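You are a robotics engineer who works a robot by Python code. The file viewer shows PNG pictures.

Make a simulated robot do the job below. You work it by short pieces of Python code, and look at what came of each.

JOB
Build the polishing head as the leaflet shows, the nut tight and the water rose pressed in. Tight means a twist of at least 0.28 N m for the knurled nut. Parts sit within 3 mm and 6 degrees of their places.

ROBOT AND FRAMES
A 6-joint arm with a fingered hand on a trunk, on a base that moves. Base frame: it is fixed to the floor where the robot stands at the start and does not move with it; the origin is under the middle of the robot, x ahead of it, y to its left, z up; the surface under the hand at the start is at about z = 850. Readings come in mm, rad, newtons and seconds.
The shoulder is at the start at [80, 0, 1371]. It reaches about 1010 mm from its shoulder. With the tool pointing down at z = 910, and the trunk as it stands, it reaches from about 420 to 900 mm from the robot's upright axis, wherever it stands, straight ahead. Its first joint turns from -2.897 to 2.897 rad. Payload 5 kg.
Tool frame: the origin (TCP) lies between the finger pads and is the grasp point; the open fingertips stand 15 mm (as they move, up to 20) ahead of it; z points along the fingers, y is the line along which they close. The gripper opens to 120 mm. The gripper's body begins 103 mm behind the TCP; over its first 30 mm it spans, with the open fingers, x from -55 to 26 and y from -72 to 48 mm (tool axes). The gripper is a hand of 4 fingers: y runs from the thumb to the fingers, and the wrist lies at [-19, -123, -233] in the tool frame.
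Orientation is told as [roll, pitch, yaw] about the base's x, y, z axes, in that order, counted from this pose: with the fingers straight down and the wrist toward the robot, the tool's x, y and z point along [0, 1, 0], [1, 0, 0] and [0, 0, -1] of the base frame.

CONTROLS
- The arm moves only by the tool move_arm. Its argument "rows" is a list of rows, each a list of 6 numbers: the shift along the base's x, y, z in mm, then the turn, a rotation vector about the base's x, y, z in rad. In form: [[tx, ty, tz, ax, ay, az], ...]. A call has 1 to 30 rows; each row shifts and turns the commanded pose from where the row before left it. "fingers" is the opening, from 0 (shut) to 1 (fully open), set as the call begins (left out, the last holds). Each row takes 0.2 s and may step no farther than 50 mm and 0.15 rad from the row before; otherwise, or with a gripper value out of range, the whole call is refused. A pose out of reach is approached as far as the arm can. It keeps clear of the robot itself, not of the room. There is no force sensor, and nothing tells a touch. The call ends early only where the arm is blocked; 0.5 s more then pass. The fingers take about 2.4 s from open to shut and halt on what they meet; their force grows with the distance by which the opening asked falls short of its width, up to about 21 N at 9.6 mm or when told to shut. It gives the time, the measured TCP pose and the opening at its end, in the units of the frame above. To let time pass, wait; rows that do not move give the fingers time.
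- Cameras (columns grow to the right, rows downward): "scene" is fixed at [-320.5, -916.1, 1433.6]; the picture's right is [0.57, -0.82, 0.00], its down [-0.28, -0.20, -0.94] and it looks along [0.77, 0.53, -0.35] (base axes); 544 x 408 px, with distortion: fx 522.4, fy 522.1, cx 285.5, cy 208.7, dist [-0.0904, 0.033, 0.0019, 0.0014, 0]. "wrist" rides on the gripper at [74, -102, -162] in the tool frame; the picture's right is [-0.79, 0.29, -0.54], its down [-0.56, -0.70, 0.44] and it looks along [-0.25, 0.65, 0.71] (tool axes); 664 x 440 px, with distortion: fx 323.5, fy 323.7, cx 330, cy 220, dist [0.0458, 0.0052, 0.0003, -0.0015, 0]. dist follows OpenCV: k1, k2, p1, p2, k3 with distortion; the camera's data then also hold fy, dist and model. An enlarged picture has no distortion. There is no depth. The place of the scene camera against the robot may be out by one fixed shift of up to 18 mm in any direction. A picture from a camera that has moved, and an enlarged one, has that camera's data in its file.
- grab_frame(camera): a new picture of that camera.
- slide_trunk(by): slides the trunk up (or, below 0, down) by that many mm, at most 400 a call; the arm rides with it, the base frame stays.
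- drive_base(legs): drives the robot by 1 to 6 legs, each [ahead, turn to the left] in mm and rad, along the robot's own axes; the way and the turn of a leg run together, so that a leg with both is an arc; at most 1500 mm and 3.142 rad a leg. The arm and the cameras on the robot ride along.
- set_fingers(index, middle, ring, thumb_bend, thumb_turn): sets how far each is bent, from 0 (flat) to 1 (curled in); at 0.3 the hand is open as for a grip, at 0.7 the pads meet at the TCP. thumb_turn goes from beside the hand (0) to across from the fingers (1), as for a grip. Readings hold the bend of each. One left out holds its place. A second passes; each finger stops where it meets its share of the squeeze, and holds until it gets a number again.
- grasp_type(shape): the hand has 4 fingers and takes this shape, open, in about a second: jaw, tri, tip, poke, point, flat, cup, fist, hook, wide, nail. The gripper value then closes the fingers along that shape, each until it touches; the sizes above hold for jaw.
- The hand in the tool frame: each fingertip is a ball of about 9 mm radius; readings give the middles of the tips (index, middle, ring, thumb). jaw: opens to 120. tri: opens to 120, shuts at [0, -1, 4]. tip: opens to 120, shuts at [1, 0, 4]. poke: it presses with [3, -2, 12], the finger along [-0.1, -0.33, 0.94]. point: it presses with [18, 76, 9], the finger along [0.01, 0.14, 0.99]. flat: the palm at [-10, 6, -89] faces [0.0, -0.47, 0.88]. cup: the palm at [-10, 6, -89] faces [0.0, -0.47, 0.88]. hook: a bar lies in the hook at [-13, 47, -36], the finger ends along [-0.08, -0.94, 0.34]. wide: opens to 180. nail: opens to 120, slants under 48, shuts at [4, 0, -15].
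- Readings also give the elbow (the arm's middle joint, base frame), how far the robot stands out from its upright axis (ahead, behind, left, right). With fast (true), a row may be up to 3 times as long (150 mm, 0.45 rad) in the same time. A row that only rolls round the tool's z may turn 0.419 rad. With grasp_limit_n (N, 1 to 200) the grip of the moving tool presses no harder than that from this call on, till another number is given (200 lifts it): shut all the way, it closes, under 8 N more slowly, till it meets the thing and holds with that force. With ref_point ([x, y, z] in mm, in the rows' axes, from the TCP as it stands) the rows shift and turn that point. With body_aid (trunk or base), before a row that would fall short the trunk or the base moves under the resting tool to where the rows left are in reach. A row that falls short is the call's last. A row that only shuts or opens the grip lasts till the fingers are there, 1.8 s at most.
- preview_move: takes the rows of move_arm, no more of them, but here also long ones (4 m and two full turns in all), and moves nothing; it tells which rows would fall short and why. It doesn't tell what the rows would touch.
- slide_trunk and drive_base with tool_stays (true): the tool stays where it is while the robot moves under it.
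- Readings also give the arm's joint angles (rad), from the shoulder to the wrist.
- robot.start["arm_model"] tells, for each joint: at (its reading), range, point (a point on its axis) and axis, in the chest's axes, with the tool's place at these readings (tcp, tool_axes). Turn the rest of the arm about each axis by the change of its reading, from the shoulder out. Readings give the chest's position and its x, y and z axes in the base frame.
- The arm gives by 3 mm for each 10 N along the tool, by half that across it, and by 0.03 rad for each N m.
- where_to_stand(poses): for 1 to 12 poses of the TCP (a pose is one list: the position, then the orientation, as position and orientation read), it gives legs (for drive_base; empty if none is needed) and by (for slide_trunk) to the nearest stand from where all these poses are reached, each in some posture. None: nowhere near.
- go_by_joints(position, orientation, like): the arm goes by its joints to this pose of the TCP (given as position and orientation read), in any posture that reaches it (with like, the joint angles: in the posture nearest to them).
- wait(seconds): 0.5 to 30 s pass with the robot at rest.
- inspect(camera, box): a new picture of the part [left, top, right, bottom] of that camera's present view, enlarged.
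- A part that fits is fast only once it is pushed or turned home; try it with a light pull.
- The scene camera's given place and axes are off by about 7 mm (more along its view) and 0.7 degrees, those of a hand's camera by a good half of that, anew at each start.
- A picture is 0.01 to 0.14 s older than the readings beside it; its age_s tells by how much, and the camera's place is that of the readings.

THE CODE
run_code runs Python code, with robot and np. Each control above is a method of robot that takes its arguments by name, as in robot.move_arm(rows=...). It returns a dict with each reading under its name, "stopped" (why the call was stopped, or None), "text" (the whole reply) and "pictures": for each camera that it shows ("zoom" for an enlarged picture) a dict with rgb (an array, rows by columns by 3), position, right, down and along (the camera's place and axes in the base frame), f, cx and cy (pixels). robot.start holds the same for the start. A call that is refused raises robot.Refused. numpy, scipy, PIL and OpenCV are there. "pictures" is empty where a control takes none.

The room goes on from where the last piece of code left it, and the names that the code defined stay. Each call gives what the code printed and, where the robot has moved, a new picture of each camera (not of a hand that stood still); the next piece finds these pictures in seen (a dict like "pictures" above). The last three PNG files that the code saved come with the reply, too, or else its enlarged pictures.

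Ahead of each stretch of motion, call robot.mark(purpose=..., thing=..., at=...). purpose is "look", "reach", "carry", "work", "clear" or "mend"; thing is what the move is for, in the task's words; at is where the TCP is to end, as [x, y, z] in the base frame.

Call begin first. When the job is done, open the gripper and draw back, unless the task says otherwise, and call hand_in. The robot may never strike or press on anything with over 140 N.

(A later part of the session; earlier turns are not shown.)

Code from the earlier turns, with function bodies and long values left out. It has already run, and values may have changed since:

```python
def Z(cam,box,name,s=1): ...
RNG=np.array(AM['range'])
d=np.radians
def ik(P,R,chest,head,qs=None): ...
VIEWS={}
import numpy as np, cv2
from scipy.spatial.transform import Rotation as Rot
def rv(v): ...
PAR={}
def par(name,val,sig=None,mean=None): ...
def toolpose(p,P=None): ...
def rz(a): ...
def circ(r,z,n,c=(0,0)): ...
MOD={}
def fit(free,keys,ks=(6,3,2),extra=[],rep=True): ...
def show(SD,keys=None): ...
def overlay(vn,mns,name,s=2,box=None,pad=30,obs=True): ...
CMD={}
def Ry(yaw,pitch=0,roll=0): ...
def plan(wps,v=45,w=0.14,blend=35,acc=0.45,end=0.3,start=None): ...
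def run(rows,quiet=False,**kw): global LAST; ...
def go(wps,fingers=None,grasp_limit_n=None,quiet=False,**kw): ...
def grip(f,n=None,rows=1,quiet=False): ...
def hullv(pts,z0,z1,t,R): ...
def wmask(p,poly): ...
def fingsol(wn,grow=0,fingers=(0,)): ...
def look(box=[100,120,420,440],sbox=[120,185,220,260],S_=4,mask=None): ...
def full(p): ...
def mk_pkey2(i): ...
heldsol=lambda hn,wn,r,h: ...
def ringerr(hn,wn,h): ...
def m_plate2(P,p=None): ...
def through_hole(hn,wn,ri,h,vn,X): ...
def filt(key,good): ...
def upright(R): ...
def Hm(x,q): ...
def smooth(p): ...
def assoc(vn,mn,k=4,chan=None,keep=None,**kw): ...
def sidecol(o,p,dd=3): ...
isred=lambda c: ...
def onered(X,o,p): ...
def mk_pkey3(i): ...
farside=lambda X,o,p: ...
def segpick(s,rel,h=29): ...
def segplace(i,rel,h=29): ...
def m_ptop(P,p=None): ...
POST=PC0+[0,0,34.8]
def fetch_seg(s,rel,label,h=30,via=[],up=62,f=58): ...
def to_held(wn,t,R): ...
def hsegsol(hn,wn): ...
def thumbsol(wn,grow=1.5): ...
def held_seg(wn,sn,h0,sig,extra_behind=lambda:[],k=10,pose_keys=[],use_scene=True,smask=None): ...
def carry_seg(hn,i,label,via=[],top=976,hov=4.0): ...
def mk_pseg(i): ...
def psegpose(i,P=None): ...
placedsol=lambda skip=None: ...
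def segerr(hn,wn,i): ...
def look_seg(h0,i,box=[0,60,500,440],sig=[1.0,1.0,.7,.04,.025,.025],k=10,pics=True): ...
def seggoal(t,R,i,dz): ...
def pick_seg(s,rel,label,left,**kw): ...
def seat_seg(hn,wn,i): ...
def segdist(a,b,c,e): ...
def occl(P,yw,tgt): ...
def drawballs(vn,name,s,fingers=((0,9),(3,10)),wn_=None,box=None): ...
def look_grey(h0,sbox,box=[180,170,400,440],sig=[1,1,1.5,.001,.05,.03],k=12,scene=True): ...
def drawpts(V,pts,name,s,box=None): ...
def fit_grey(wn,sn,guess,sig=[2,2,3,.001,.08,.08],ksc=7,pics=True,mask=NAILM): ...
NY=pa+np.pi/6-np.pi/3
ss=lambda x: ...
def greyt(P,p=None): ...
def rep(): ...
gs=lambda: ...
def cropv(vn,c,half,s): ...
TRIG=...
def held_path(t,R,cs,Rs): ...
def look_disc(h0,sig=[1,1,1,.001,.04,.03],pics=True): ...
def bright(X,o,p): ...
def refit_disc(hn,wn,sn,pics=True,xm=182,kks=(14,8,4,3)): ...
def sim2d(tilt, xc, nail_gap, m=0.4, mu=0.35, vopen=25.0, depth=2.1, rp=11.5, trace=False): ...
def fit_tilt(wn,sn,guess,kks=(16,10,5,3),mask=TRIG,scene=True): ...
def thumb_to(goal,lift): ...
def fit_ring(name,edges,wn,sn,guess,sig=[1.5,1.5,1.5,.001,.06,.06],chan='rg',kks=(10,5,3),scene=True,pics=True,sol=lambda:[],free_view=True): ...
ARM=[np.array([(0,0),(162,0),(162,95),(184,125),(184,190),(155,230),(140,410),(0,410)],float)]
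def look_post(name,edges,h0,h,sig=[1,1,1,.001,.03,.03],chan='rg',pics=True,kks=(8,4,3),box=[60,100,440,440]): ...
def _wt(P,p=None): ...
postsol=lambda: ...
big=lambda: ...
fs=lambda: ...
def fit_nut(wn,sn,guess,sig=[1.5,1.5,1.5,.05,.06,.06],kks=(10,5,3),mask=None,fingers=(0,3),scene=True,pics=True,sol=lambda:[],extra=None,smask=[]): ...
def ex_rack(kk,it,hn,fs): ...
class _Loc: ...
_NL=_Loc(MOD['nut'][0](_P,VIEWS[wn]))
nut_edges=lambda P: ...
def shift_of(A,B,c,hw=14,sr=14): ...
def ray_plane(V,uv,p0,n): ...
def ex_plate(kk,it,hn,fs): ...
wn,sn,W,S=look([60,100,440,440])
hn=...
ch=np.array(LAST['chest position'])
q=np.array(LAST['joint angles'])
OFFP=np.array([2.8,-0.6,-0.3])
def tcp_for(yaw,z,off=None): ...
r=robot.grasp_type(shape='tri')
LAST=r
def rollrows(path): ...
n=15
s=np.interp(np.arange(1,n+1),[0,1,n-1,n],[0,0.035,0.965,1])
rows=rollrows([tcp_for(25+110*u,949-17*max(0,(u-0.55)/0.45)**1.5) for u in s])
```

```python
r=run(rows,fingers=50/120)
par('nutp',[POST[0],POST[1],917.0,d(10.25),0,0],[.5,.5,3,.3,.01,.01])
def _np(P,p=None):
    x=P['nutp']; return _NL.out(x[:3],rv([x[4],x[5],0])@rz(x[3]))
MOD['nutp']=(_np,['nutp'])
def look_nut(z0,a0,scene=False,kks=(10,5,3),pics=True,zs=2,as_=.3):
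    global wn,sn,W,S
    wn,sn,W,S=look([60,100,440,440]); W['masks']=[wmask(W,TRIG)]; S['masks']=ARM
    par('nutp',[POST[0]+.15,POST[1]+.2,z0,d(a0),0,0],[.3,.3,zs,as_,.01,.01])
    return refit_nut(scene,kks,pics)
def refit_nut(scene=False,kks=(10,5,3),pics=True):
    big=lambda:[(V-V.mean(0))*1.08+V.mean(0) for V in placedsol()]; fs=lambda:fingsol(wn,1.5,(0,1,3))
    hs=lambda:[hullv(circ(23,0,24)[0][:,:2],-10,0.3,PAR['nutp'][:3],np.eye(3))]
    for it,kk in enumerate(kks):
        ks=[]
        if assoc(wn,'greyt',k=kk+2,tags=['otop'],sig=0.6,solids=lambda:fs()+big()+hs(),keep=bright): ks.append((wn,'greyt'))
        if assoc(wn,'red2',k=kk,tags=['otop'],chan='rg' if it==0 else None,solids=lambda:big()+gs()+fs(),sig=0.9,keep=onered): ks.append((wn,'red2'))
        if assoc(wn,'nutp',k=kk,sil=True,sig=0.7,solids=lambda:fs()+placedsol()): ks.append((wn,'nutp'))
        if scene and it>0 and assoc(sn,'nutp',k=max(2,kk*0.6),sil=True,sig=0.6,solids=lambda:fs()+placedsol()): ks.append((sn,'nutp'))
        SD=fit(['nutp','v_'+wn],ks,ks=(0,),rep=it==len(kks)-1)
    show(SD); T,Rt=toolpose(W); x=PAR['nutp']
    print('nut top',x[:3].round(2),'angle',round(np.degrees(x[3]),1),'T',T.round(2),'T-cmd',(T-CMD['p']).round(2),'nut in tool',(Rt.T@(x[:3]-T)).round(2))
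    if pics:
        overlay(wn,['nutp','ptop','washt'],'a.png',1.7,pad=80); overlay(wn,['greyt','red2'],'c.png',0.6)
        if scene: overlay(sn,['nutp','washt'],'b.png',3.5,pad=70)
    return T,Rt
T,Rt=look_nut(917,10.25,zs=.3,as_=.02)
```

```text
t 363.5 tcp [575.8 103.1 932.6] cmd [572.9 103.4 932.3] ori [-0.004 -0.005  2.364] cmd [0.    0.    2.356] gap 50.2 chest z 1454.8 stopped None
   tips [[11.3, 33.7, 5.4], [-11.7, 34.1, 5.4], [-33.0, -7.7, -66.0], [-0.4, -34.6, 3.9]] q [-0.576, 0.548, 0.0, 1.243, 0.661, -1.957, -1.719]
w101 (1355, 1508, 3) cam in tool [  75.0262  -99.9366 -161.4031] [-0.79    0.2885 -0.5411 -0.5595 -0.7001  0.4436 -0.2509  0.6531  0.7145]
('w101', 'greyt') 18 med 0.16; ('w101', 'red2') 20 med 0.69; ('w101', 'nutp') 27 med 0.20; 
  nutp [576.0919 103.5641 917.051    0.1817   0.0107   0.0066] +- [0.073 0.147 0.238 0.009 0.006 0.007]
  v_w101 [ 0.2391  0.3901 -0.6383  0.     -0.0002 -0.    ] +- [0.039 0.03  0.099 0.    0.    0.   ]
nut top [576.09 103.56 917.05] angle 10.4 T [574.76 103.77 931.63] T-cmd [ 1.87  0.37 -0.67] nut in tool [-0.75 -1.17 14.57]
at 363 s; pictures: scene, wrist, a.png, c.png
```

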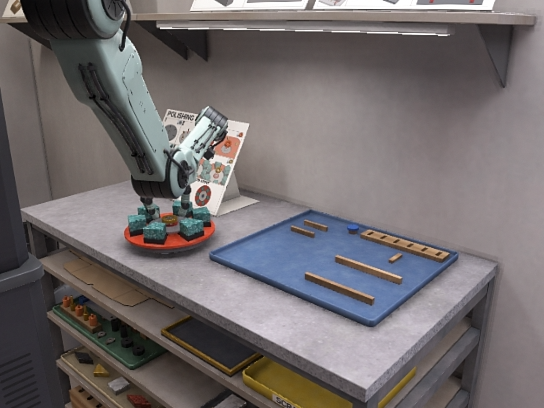

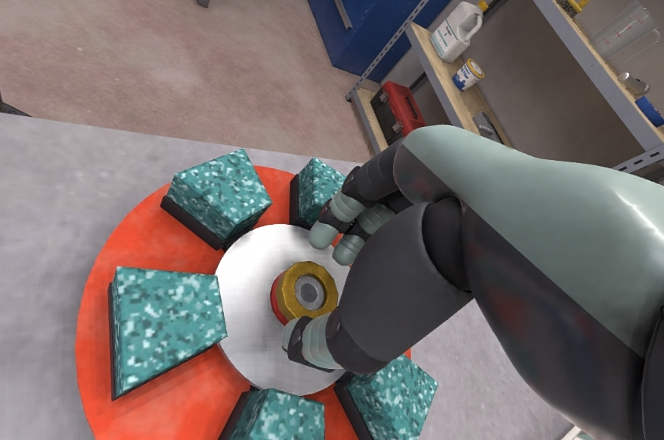

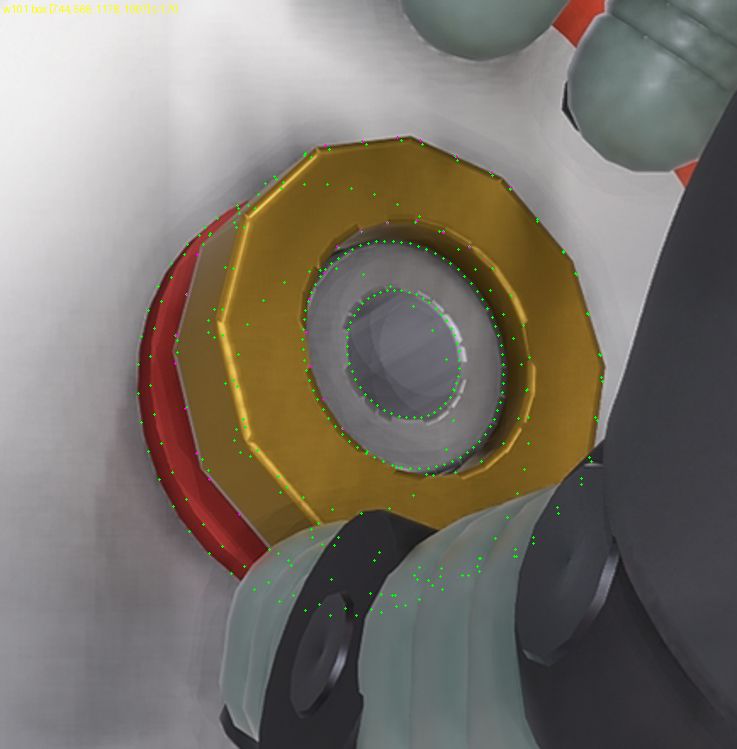

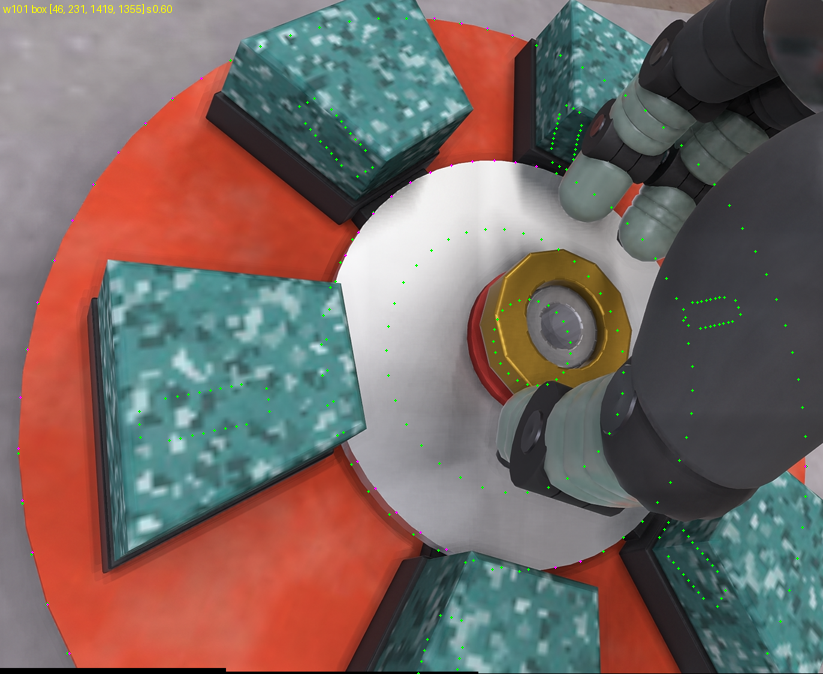

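```python
def offy(yaw): return np.array([np.interp(yaw,[-55,-5,135],[3.0,2.9,1.8]),np.interp(yaw,[-55,-5,135],[-0.6,-0.5,0.4]),-0.5])
tf=lambda yaw,z:tcp_for(yaw,z,offy(yaw))
robot.mark(purpose='reach',thing='knurled nut',at=[576,103,918])
r=go([tf(135,926),tf(135,918)],v=10,blend=2)
r=run([[0]*6]*5,fingers=0,grasp_limit_n=10)
T,Rt=look_nut(917,10.3,scene=False,zs=.5,as_=.05)
Z('scene',[140,195,205,245],'b.png',1.4)
```

```text
t 364.5 tcp [575.1 102.7 917.3] cmd [573.9 102.4 918.5] ori [-0.002 -0.004  2.361] cmd [0.    0.    2.356] gap 50.2 chest z 1454.8 stopped None
   tips [[11.3, 33.7, 5.4], [-11.7, 34.1, 5.4], [-33.0, -7.7, -66.0], [-0.4, -34.6, 3.9]] q [-0.574, 0.546, 0.0, 1.203, 0.651, -1.925, -1.747]
t 366.7 tcp [574.9 102.9 917.3] cmd [573.9 102.4 918.5] ori [-0.004 -0.002  2.361] cmd [0.    0.    2.356] gap 36.9 chest z 1454.8 stopped None
   tips [[11.0, 26.9, 3.5], [-11.1, 26.7, 3.6], [-33.4, -5.8, -77.9], [-0.2, -28.0, 2.1]] q [-0.574, 0.546, 0.0, 1.204, 0.651, -1.923, -1.747]
w102 (1355, 1508, 3) cam in tool [  72.9661 -103.2689 -162.    ] [-0.7889  0.289  -0.5424 -0.5609 -0.6992  0.4433 -0.2511  0.6539  0.7137]
('w102', 'greyt') 19 med 0.19; ('w102', 'red2') 19 med 0.58; ('w102', 'nutp') 17 med 0.29; 
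  nutp [576.0356 103.6497 916.8385   0.1825  -0.0007  -0.0023] +- [0.088 0.197 0.314 0.012 0.008 0.009]
  v_w102 [ 0.487  -0.126  -0.3932  0.0001 -0.     -0.    ] +- [0.033 0.027 0.083 0.    0.    0.   ]
nut top [576.04 103.65 916.84] angle 10.5 T [575.99 102.72 916.96] T-cmd [ 2.09  0.33 -1.54] nut in tool [-0.69  0.62  0.12]
at 367 s; pictures: scene, wrist, a.png, c.png, b.png
```

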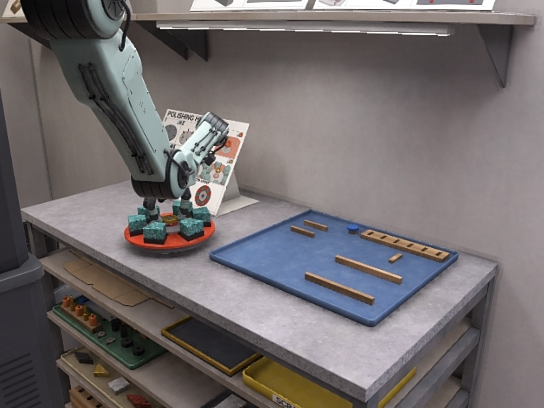

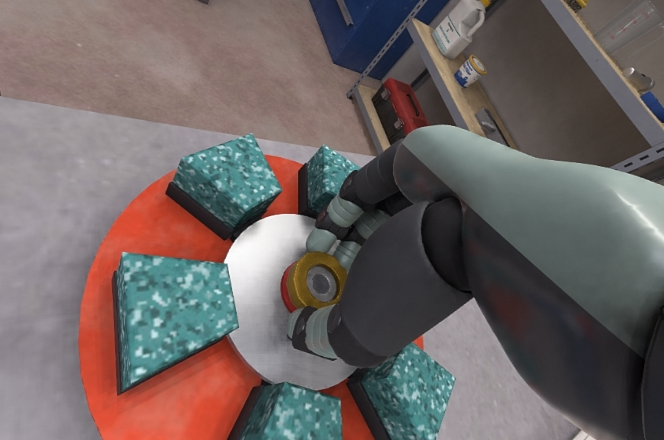

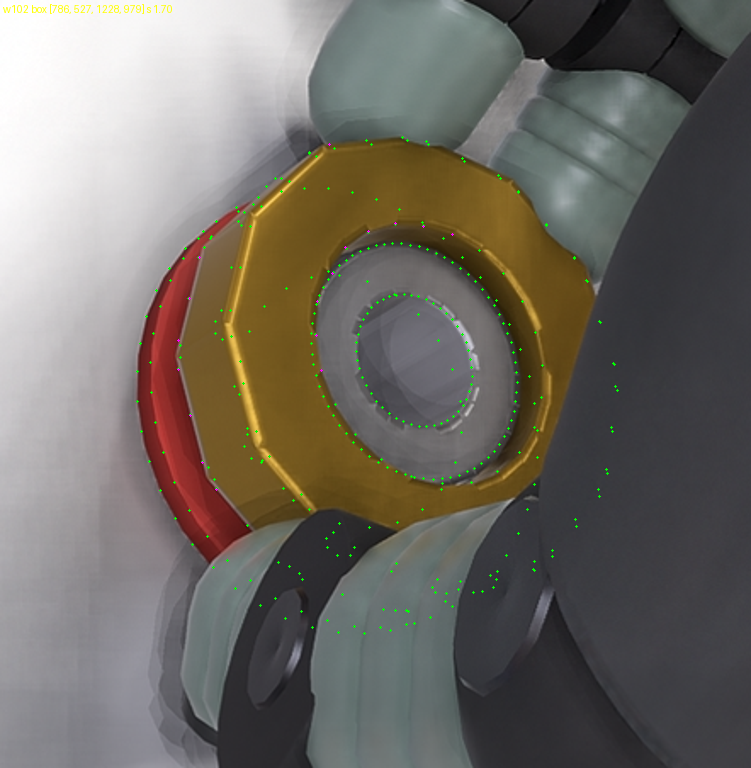

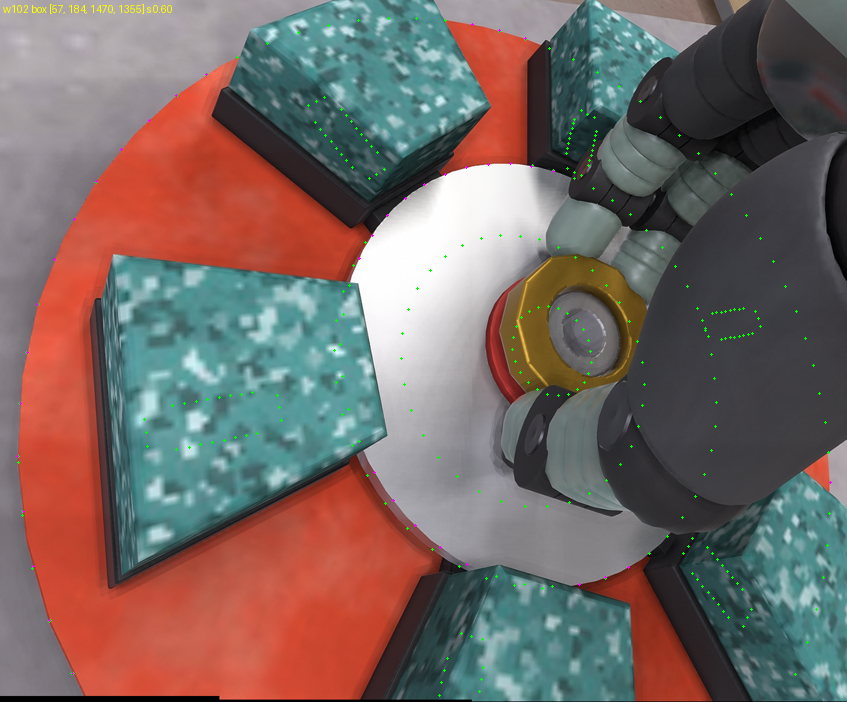

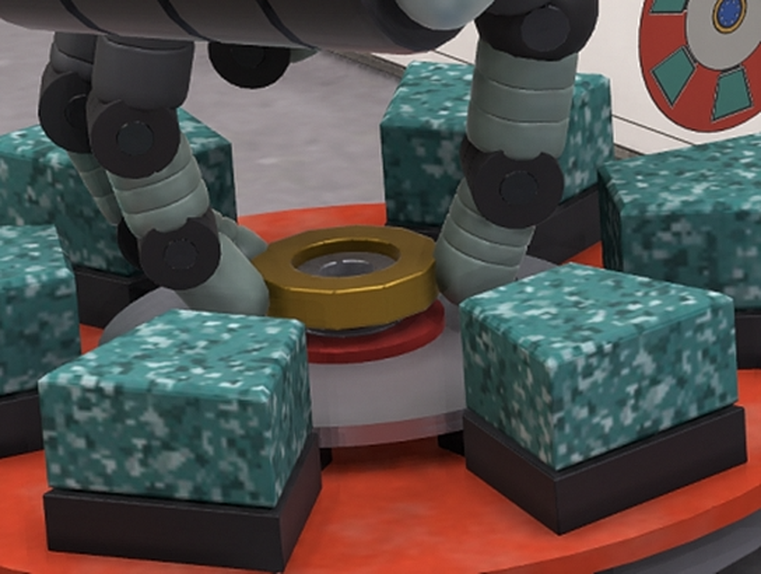

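```python
def stroke(y0,y1,z0,z1,w=0.145):
    tot=abs(d(y1-y0)); n=int(np.ceil(tot/w))+1
    wts=np.ones(n); wts[0]=wts[-1]=0.5; u=np.cumsum(wts)/wts.sum()
    return rollrows([tf(y0+(y1-y0)*k,z0+(z1-z0)*k) for k in u])
robot.mark(purpose='work',thing='knurled nut',at=[576,103,916])
rows=stroke(135,-55,918,916.5); print(len(rows)); print(robot.preview_move(rows=rows)['text'][:200])
r=run(rows)
T,Rt=look_nut(915.5,10.4-190,scene=True,zs=2,as_=.2)
```

```text
24
every row is in reach
fingertips at the last pose, as now bent (base frame): [[600.0, 89.0, 912.0], [582.0, 76.0, 912.0], [546.0, 90.0, 994.0], [559.0, 127.0, 913.0]]
t 371.8 tcp [576.2 103.9 915.8] cmd [573.4 104.8 917. ] ori [ 0.003 -0.004 -0.946] cmd [ 0.    0.   -0.96] gap 36.1 chest z 1454.8 stopped None
   tips [[11.8, 26.7, 4.9], [-11.5, 26.3, 4.6], [-32.6, -5.5, -77.3], [0.8, -29.0, 3.3]] q [-1.019, 0.41, 0.0, 1.426, -0.677, -1.934, 1.613]
w103 (1355, 1508, 3) cam in tool [  73.8829 -102.9996 -162.7924] [-0.7897  0.2888 -0.5413 -0.5598 -0.7002  0.443  -0.2511  0.6529  0.7147]
('w103', 'greyt') 22 med 0.12; ('w103', 'red2') 17 med 0.72; ('w103', 'nutp') 17 med 0.32; ('s103', 'nutp') 43 med 0.50; 
  nutp [576.2248 103.7052 916.1495  -3.1206  -0.0054  -0.0015] +- [0.053 0.062 0.059 0.012 0.005 0.005]
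  v_w103 [-0.1882  0.3827  0.0931  0.0001  0.0001 -0.    ] +- [0.029 0.028 0.09  0.    0.    0.   ]
nut top [576.22 103.71 916.15] angle -178.8 T [575.82 104.71 916.24] T-cmd [ 2.44 -0.04 -0.76] nut in tool [-0.26  1.05  0.1 ]
at 372 s; pictures: scene, wrist, a.png, c.png, b.png
```

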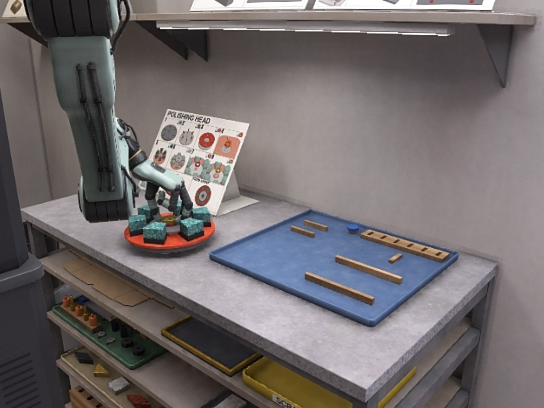

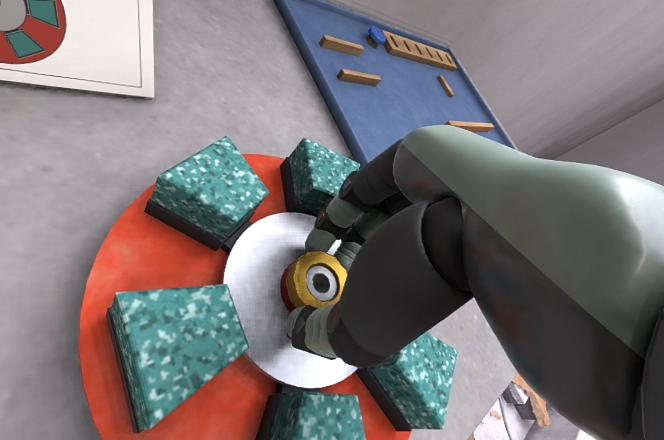

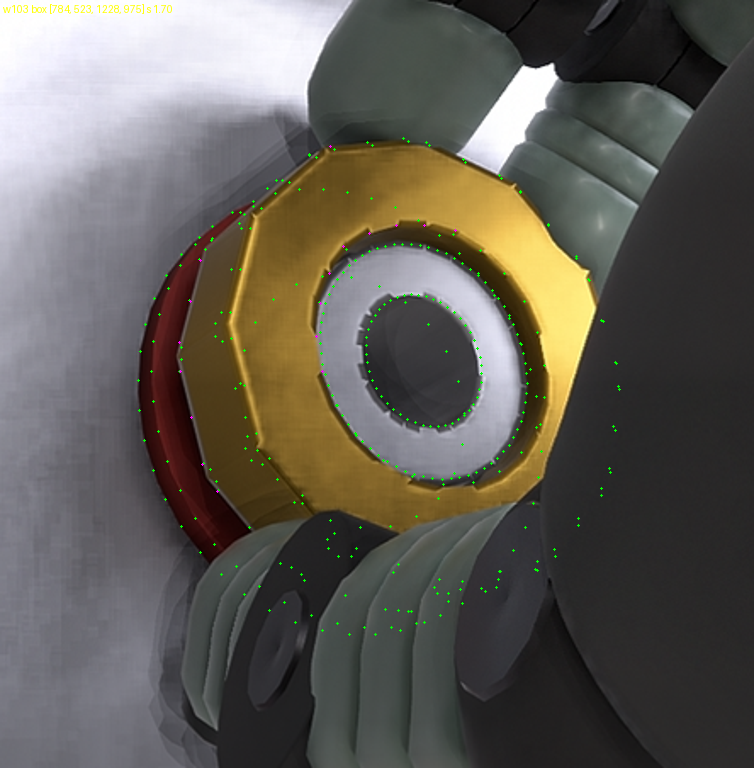

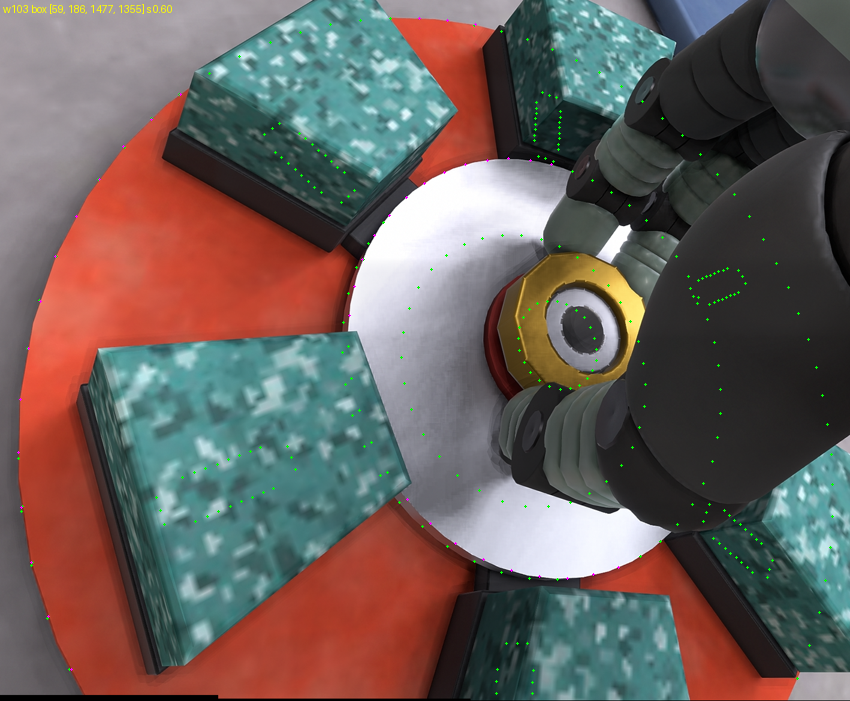

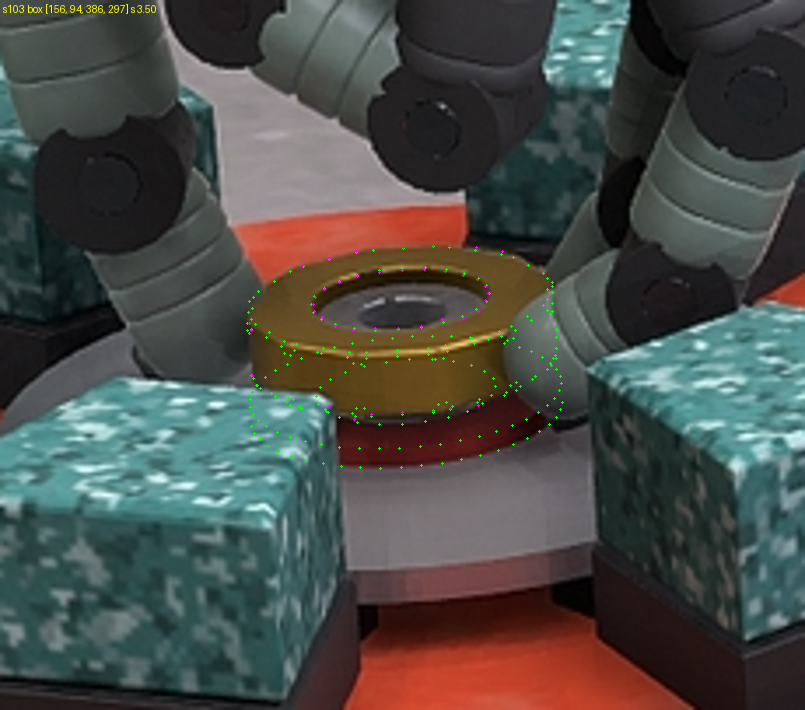

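```python
YAW=[-55]
def back(y1,zg,lift=15,op=50):
    y0=YAW[0]; p0=CMD['p'].copy(); p1,R1=tf(y1,zg); zt=zg+lift+0.5
    up=zt-p0[2]; tot=d(y1-y0); n=int(np.ceil(abs(tot)/0.27))+1; wts=np.ones(n); wts[0]=wts[-1]=0.5; wts=wts/wts.sum()
    dxy=(p1-p0)[:2]; dn=p1[2]-zt
    rows=[[0]*6,[0,0,up*.5,0,0,0],[dxy[0]/2,dxy[1]/2,up*.5,0,0,0.07]]+[[0,0,0,0,0,(tot-0.14)*w] for w in wts]+[[dxy[0]/2,dxy[1]/2,dn*.25,0,0,0.07],[0,0,dn*.45,0,0,0],[0,0,dn*.3,0,0,0]]
    robot.mark(purpose='reach',thing='knurled nut',at=[576,103,round(zg)])
    r=run(rows,fingers=op/120); YAW[0]=y1; return r
def turn(y1,z0,z1,N=10,hold=2,w=0.145):
    rows=[[0]*6]*hold+stroke(YAW[0],y1,z0,z1,w)
    robot.mark(purpose='work',thing='knurled nut',at=[576,103,round(z1)])
    r=run(rows,fingers=0,grasp_limit_n=N); YAW[0]=y1; return r
NA=np.degrees(PAR['nutp'][3])
r=back(135,916.8)
T,Rt=look_nut(916.15,NA,zs=.5,as_=.05)
```

```text
t 377.1 tcp [576.5 102.7 915.8] cmd [573.9 102.4 917.3] ori [ 0.    -0.003  2.367] cmd [0.    0.    2.356] gap 49.0 chest z 1454.8 stopped None
   tips [[11.8, 34.3, 5.1], [-11.0, 33.7, 5.3], [-33.3, -8.3, -66.0], [-0.7, -35.3, 4.6]] q [-0.578, 0.552, 0.0, 1.19, 0.648, -1.922, -1.754]
w104 (1355, 1508, 3) cam in tool [  73.8596 -100.7605 -161.103 ] [-0.7894  0.2891 -0.5416 -0.5604 -0.6995  0.4434 -0.2506  0.6535  0.7142]
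('w104', 'greyt') 17 med 0.17; ('w104', 'red2') 19 med 0.72; ('w104', 'nutp') 25 med 0.26; 
  nutp [576.0931 103.6699 916.0368  -3.1337   0.0049   0.0031] +- [0.087 0.191 0.306 0.01  0.006 0.008]
  v_w104 [ 0.2379  0.5394 -0.1377  0.0001 -0.0002 -0.    ] +- [0.042 0.027 0.101 0.    0.    0.   ]
nut top [576.09 103.67 916.04] angle -179.5 T [576.12 103.68 915.21] T-cmd [ 2.22  1.28 -2.09] nut in tool [ 0.03  0.02 -0.83]
at 377 s; pictures: scene, wrist, a.png, c.png
```

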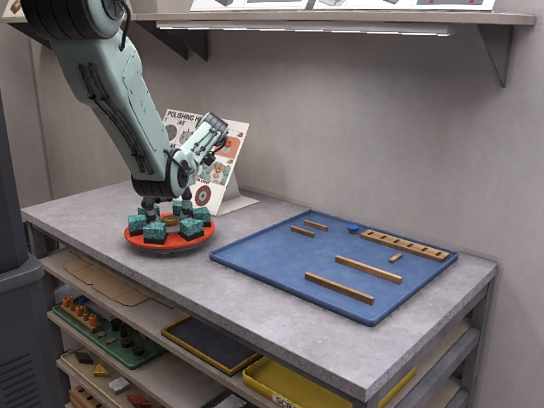

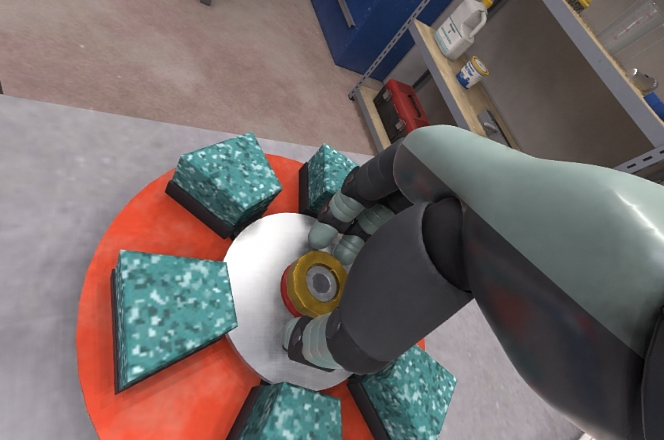

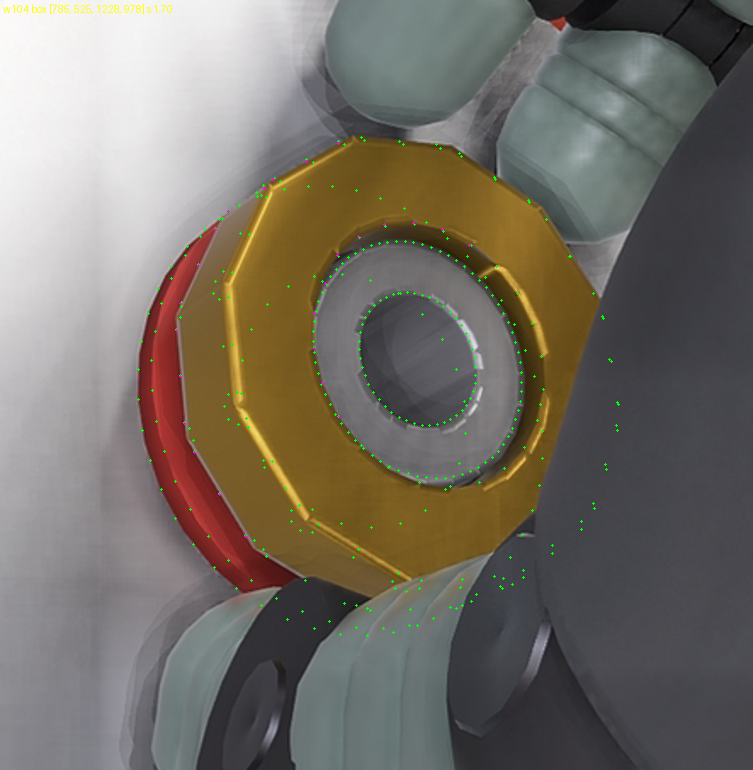

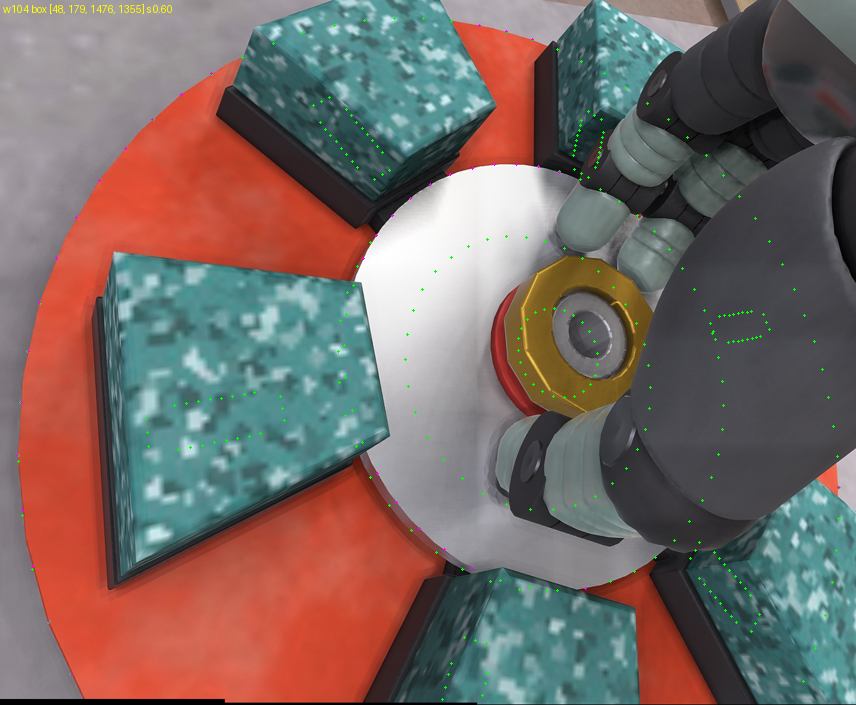

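```python
NZ=916.15; NA=-179.5
r=turn(-55,916.8,915.5)
T,Rt=look_nut(NZ-0.8,NA-190,scene=True,zs=1.5,as_=.2,pics=False); x=PAR['nutp']
ok=abs(np.degrees(x[3])-(NA-190))<3 and abs(x[2]-(NZ-0.8))<0.4 and r['stopped'] is None
NZ=x[2]; NA=np.degrees(x[3]); print(ok,NZ,NA)
if ok:
    r=back(135,916.8); r=turn(-55,916.8,915.5)
    T,Rt=look_nut(NZ-0.8,NA-190,scene=True,zs=1.5,as_=.2); x=PAR['nutp']; NZ=x[2]; NA=np.degrees(x[3])
else: refit_nut(True)
```

```text
t 383.5 tcp [576.  103.4 915.1] cmd [573.4 104.8 916. ] ori [ 0.001 -0.007 -0.952] cmd [ 0.    0.   -0.96] gap 36.4 chest z 1454.8 stopped None
   tips [[10.8, 27.1, 4.5], [-12.0, 25.8, 4.0], [-33.1, -5.8, -76.9], [1.5, -27.7, 2.8]] q [-1.019, 0.41, 0.0, 1.417, -0.677, -1.934, 1.621]
w105 (1355, 1508, 3) cam in tool [  74.6527 -102.114  -159.9441] [-0.7898  0.2884 -0.5414 -0.5591 -0.7015  0.442  -0.2523  0.6517  0.7152]
('w105', 'greyt') 22 med 0.10; ('w105', 'red2') 16 med 0.75; ('w105', 'nutp') 20 med 0.54; ('s105', 'nutp') 42 med 0.33; 
  nutp [576.0963 103.688  915.2658  -6.4446  -0.0038  -0.0012] +- [0.048 0.064 0.057 0.01  0.005 0.005]
  v_w105 [-0.3153  0.2688  0.0752  0.0001  0.     -0.    ] +- [0.029 0.028 0.088 0.    0.    0.   ]
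nut top [576.1  103.69 915.27] angle -369.2 T [575.9  104.   914.07] T-cmd [ 2.52 -0.75 -1.93] nut in tool [-0.02  0.38 -1.2 ]
True 915.2657874098236 -369.2465924401172
t 388.8 tcp [578.4 101.9 914.5] cmd [573.9 102.4 917.3] ori [-0.005  0.     2.368] cmd [0.    0.    2.356] gap 50.4 chest z 1454.8 stopped None
   tips [[12.1, 34.0, 5.2], [-12.8, 34.1, 5.1], [-32.8, -7.2, -65.8], [0.2, -35.3, 3.3]] q [-0.576, 0.546, 0.0, 1.196, 0.644, -1.918, -1.758]
t 395.2 tcp [577.  103.5 914.2] cmd [573.4 104.8 916. ] ori [-0.002 -0.002 -0.949] cmd [ 0.    0.   -0.96] gap 35.2 chest z 1455.3 stopped None
   tips [[12.0, 26.1, 5.2], [-11.6, 26.9, 5.0], [-34.0, -4.9, -78.3], [0.4, -28.1, 3.2]] q [-1.019, 0.41, 0.0, 1.417, -0.675, -1.932, 1.62]
w106 (1355, 1508, 3) cam in tool [  73.747  -102.3499 -161.1528] [-0.7905  0.2872 -0.5409 -0.5589 -0.6995  0.4454 -0.2505  0.6544  0.7135]
('w106', 'greyt') 22 med 0.13; ('w106', 'red2') 17 med 0.87; ('w106', 'nutp') 18 med 1.50; ('s106', 'nutp') 42 med 0.48; 
  nutp [575.7792 103.714  914.6317  -9.6347  -0.001   -0.0055] +- [0.065 0.072 0.06  0.014 0.005 0.006]
  v_w106 [-1.2809  0.7803  0.1095  0.0002  0.     -0.    ] +- [0.029 0.027 0.089 0.    0.    0.   ]
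nut top [575.78 103.71 914.63] angle -552.0 T [575.83 104.31 913.91] T-cmd [ 2.45 -0.44 -2.09] nut in tool [-0.39  0.46 -0.72]
at 395 s; pictures: scene, wrist, a.png, c.png, b.png
```

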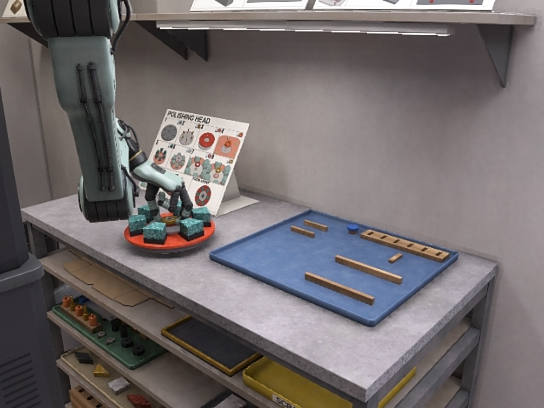

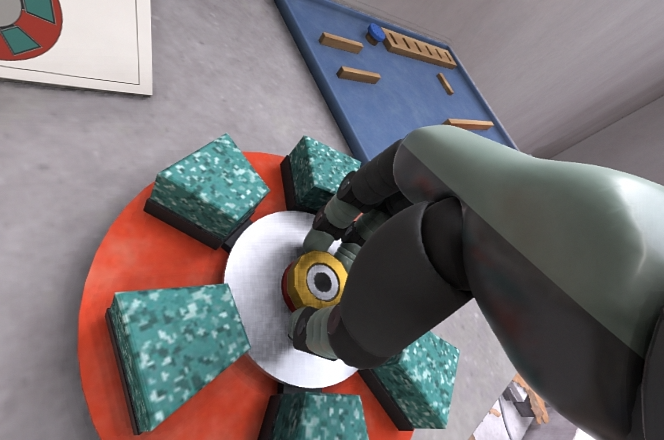

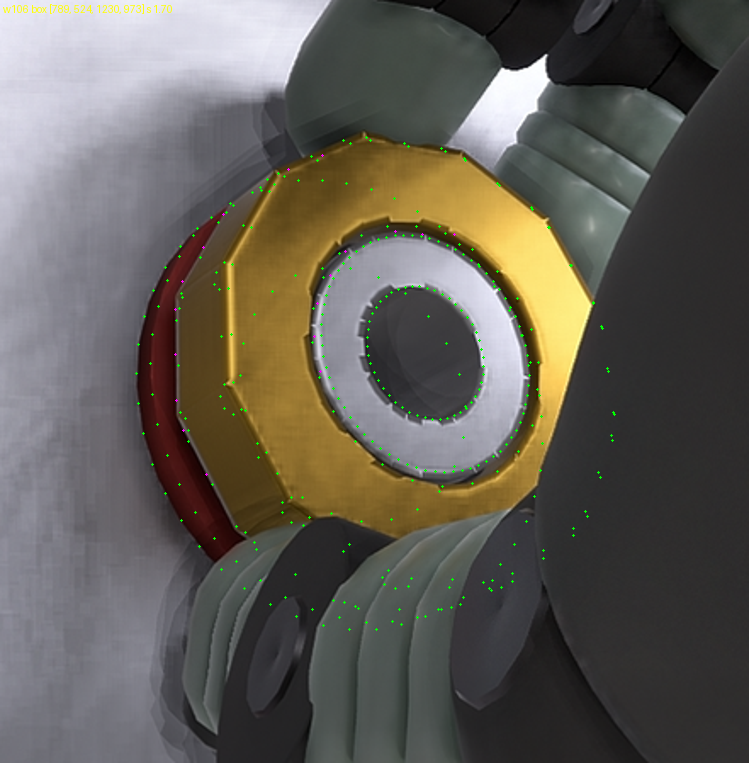

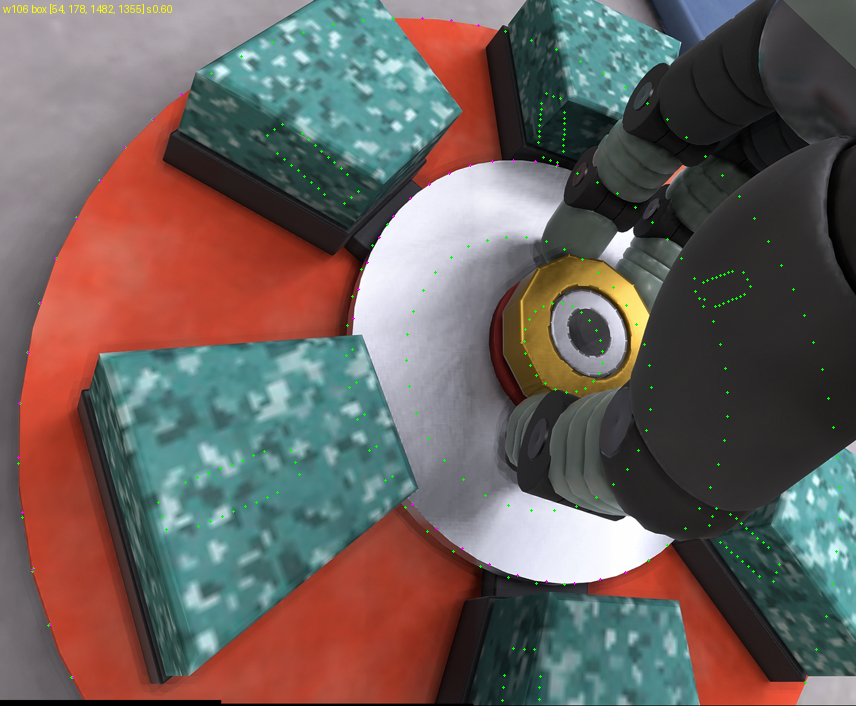

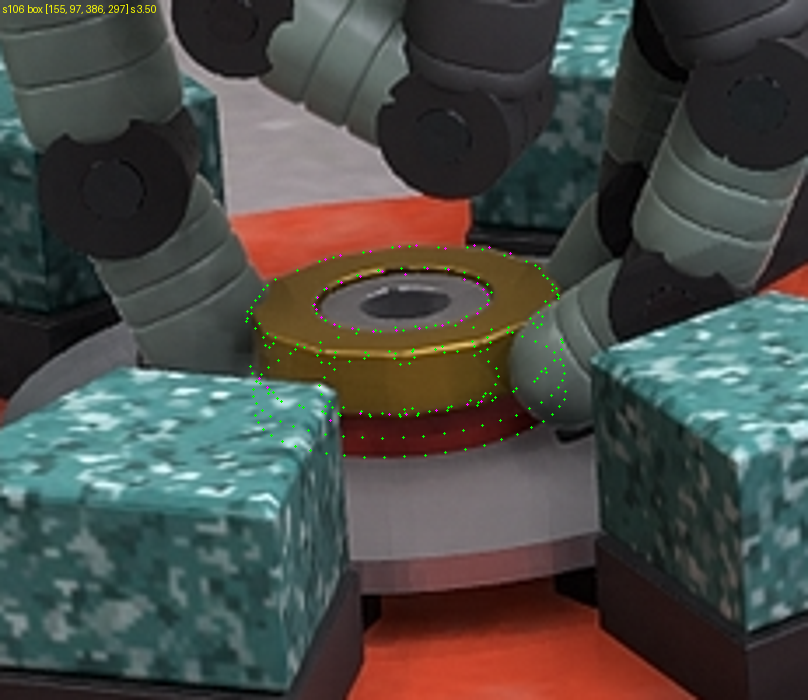

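```python
def nut_best(z0,a0,scene=True,pics=True,spread=(-10,0,10)):
    global wn,sn,W,S
    wn,sn,W,S=look([60,100,440,440]); W['masks']=[wmask(W,TRIG)]; S['masks']=ARM
    return nut_refit_best(z0,a0,scene,pics,spread)
def nut_refit_best(z0,a0,scene=True,pics=True,spread=(-10,0,10)):
    import io,contextlib
    best=None
    for da in spread:
        par('nutp',[POST[0]+.1,POST[1]+.2,z0,d(a0+da),0,0],[.15,.15,1,.15,.005,.005]); f=io.StringIO()
        with contextlib.redirect_stdout(f): refit_nut(scene,(8,5,4,3),False)
        tx=f.getvalue(); import re
        m=re.search(r"'%s', 'nutp'\) (\d+) med ([\d.]+)"%wn,tx); sc=float(m.group(2))/int(m.group(1))**.5 if m else 9
        if best is None or sc<best[0]: best=(sc,PAR['nutp'].copy(),PAR['v_'+wn].copy())
    PAR['nutp']=best[1]; PAR['v_'+wn]=best[2]
    return refit_nut(scene,(3,),pics)
nut_refit_best(914.5,-559,pics=False); x=PAR['nutp']; NZ=x[2]; NA=np.degrees(x[3])
for k in range(2):
    r=back(135,917.0); r=turn(-55,917.0,915.9)
    T,Rt=nut_best(NZ-0.8,NA-190,pics=k==1); x=PAR['nutp']
    ok=abs(np.degrees(x[3])-(NA-190))<6 and abs(x[2]-(NZ-0.8))<0.4 and r['stopped'] is None
    NZ=x[2]; NA=np.degrees(x[3]); print(ok,NZ,NA)
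    if not ok: refit_nut(True,(3,)); break
```

```text
('w106', 'greyt') 22 med 0.07; ('w106', 'red2') 16 med 1.10; ('w106', 'nutp') 18 med 0.53; 
  nutp [576.1349 103.734  914.6707  -9.668   -0.0024   0.0005] +- [0.056 0.14  0.238 0.013 0.005 0.005]
  v_w106 [-1.2859  0.7546  0.0622  0.0001 -0.0001 -0.    ] +- [0.028 0.029 0.091 0.    0.    0.   ]
nut top [576.13 103.73 914.67] angle -553.9 T [575.82 104.28 913.87] T-cmd [ 2.44 -0.47 -2.13] nut in tool [-0.07  0.63 -0.8 ]
t 400.4 tcp [576.7 103.6 914.6] cmd [573.9 102.4 917.5] ori [-0.003 -0.001  2.363] cmd [0.    0.    2.356] gap 48.9 chest z 1454.7 stopped None
   tips [[11.0, 34.1, 4.5], [-11.9, 33.8, 4.5], [-32.3, -8.7, -64.5], [0.3, -34.5, 3.7]] q [-0.576, 0.548, 0.0, 1.192, 0.646, -1.916, -1.752]
t 405.9 tcp [576.7 103.8 915. ] cmd [573.4 104.8 916.4] ori [-0.001 -0.003 -0.947] cmd [ 0.    0.   -0.96] gap 35.5 chest z 1454.7 stopped None
   tips [[12.6, 26.3, 4.9], [-11.7, 27.1, 5.5], [-32.4, -5.2, -77.3], [1.1, -28.9, 2.1]] q [-1.018, 0.41, 0.0, 1.421, -0.675, -1.932, 1.614]
w107 (1355, 1508, 3) cam in tool [  74.4842 -101.5301 -160.3799] [-0.7888  0.2881 -0.5429 -0.5606 -0.6994  0.4434 -0.252   0.6541  0.7132]
('w107', 'greyt') 22 med 0.07; ('w107', 'red2') 17 med 1.11; ('w107', 'nutp') 19 med 0.22; 
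  nutp [575.9951 103.7004 913.6608 -12.9072  -0.0002   0.0008] +- [0.057 0.14  0.238 0.011 0.005 0.005]
  v_w107 [-0.9128  0.5244 -0.3223  0.0001 -0.     -0.    ] +- [0.028 0.029 0.091 0.    0.    0.   ]
nut top [576.   103.7  913.66] angle -739.5 T [576.27 104.15 913.96] T-cmd [ 2.89 -0.6  -2.44] nut in tool [-0.49  0.2   0.31]
True 913.6608394884188 -739.5272036930812
t 411.2 tcp [576.3 101.2 915.6] cmd [573.9 102.4 917.5] ori [-0.001  0.001  2.37 ] cmd [0.    0.    2.356] gap 50.6 chest z 1454.7 stopped None
   tips [[10.4, 34.1, 5.1], [-10.8, 34.2, 3.5], [-33.0, -8.7, -66.3], [0.8, -35.1, 2.7]] q [-0.578, 0.55, 0.0, 1.194, 0.646, -1.922, -1.758]
t 417.3 tcp [576.8 104.1 914.8] cmd [573.4 104.8 916.4] ori [-0.004 -0.001 -0.946] cmd [ 0.    0.   -0.96] gap 35.8 chest z 1454.7 stopped None
   tips [[10.9, 27.1, 5.0], [-12.2, 27.0, 3.9], [-33.1, -4.9, -77.8], [0.3, -28.6, 3.6]] q [-1.018, 0.41, 0.0, 1.421, -0.674, -1.932, 1.609]
w108 (1355, 1508, 3) cam in tool [  73.6254 -101.6262 -161.0975] [-0.7886  0.2899 -0.5423 -0.5618 -0.6982  0.4437 -0.25    0.6546  0.7135]
('w108', 'greyt') 22 med 0.06; ('w108', 'red2') 16 med 1.00; ('w108', 'nutp') 17 med 0.43; 
  nutp [576.2321 103.7367 913.0435 -16.2026  -0.0024  -0.0003] +- [0.061 0.138 0.23  0.013 0.005 0.005]
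  v_w108 [-1.1068  0.3104 -0.0729  0.0001 -0.0001 -0.    ] +- [0.028 0.029 0.091 0.    0.    0.   ]
nut top [576.23 103.74 913.04] angle -928.3 T [575.97 104.07 914.34] T-cmd [ 2.59 -0.69 -2.06] nut in tool [0.02 0.41 1.3 ]
True 913.0435382772683 -928.3391242054086
at 417 s; pictures: scene, wrist, a.png, c.png, b.png
```

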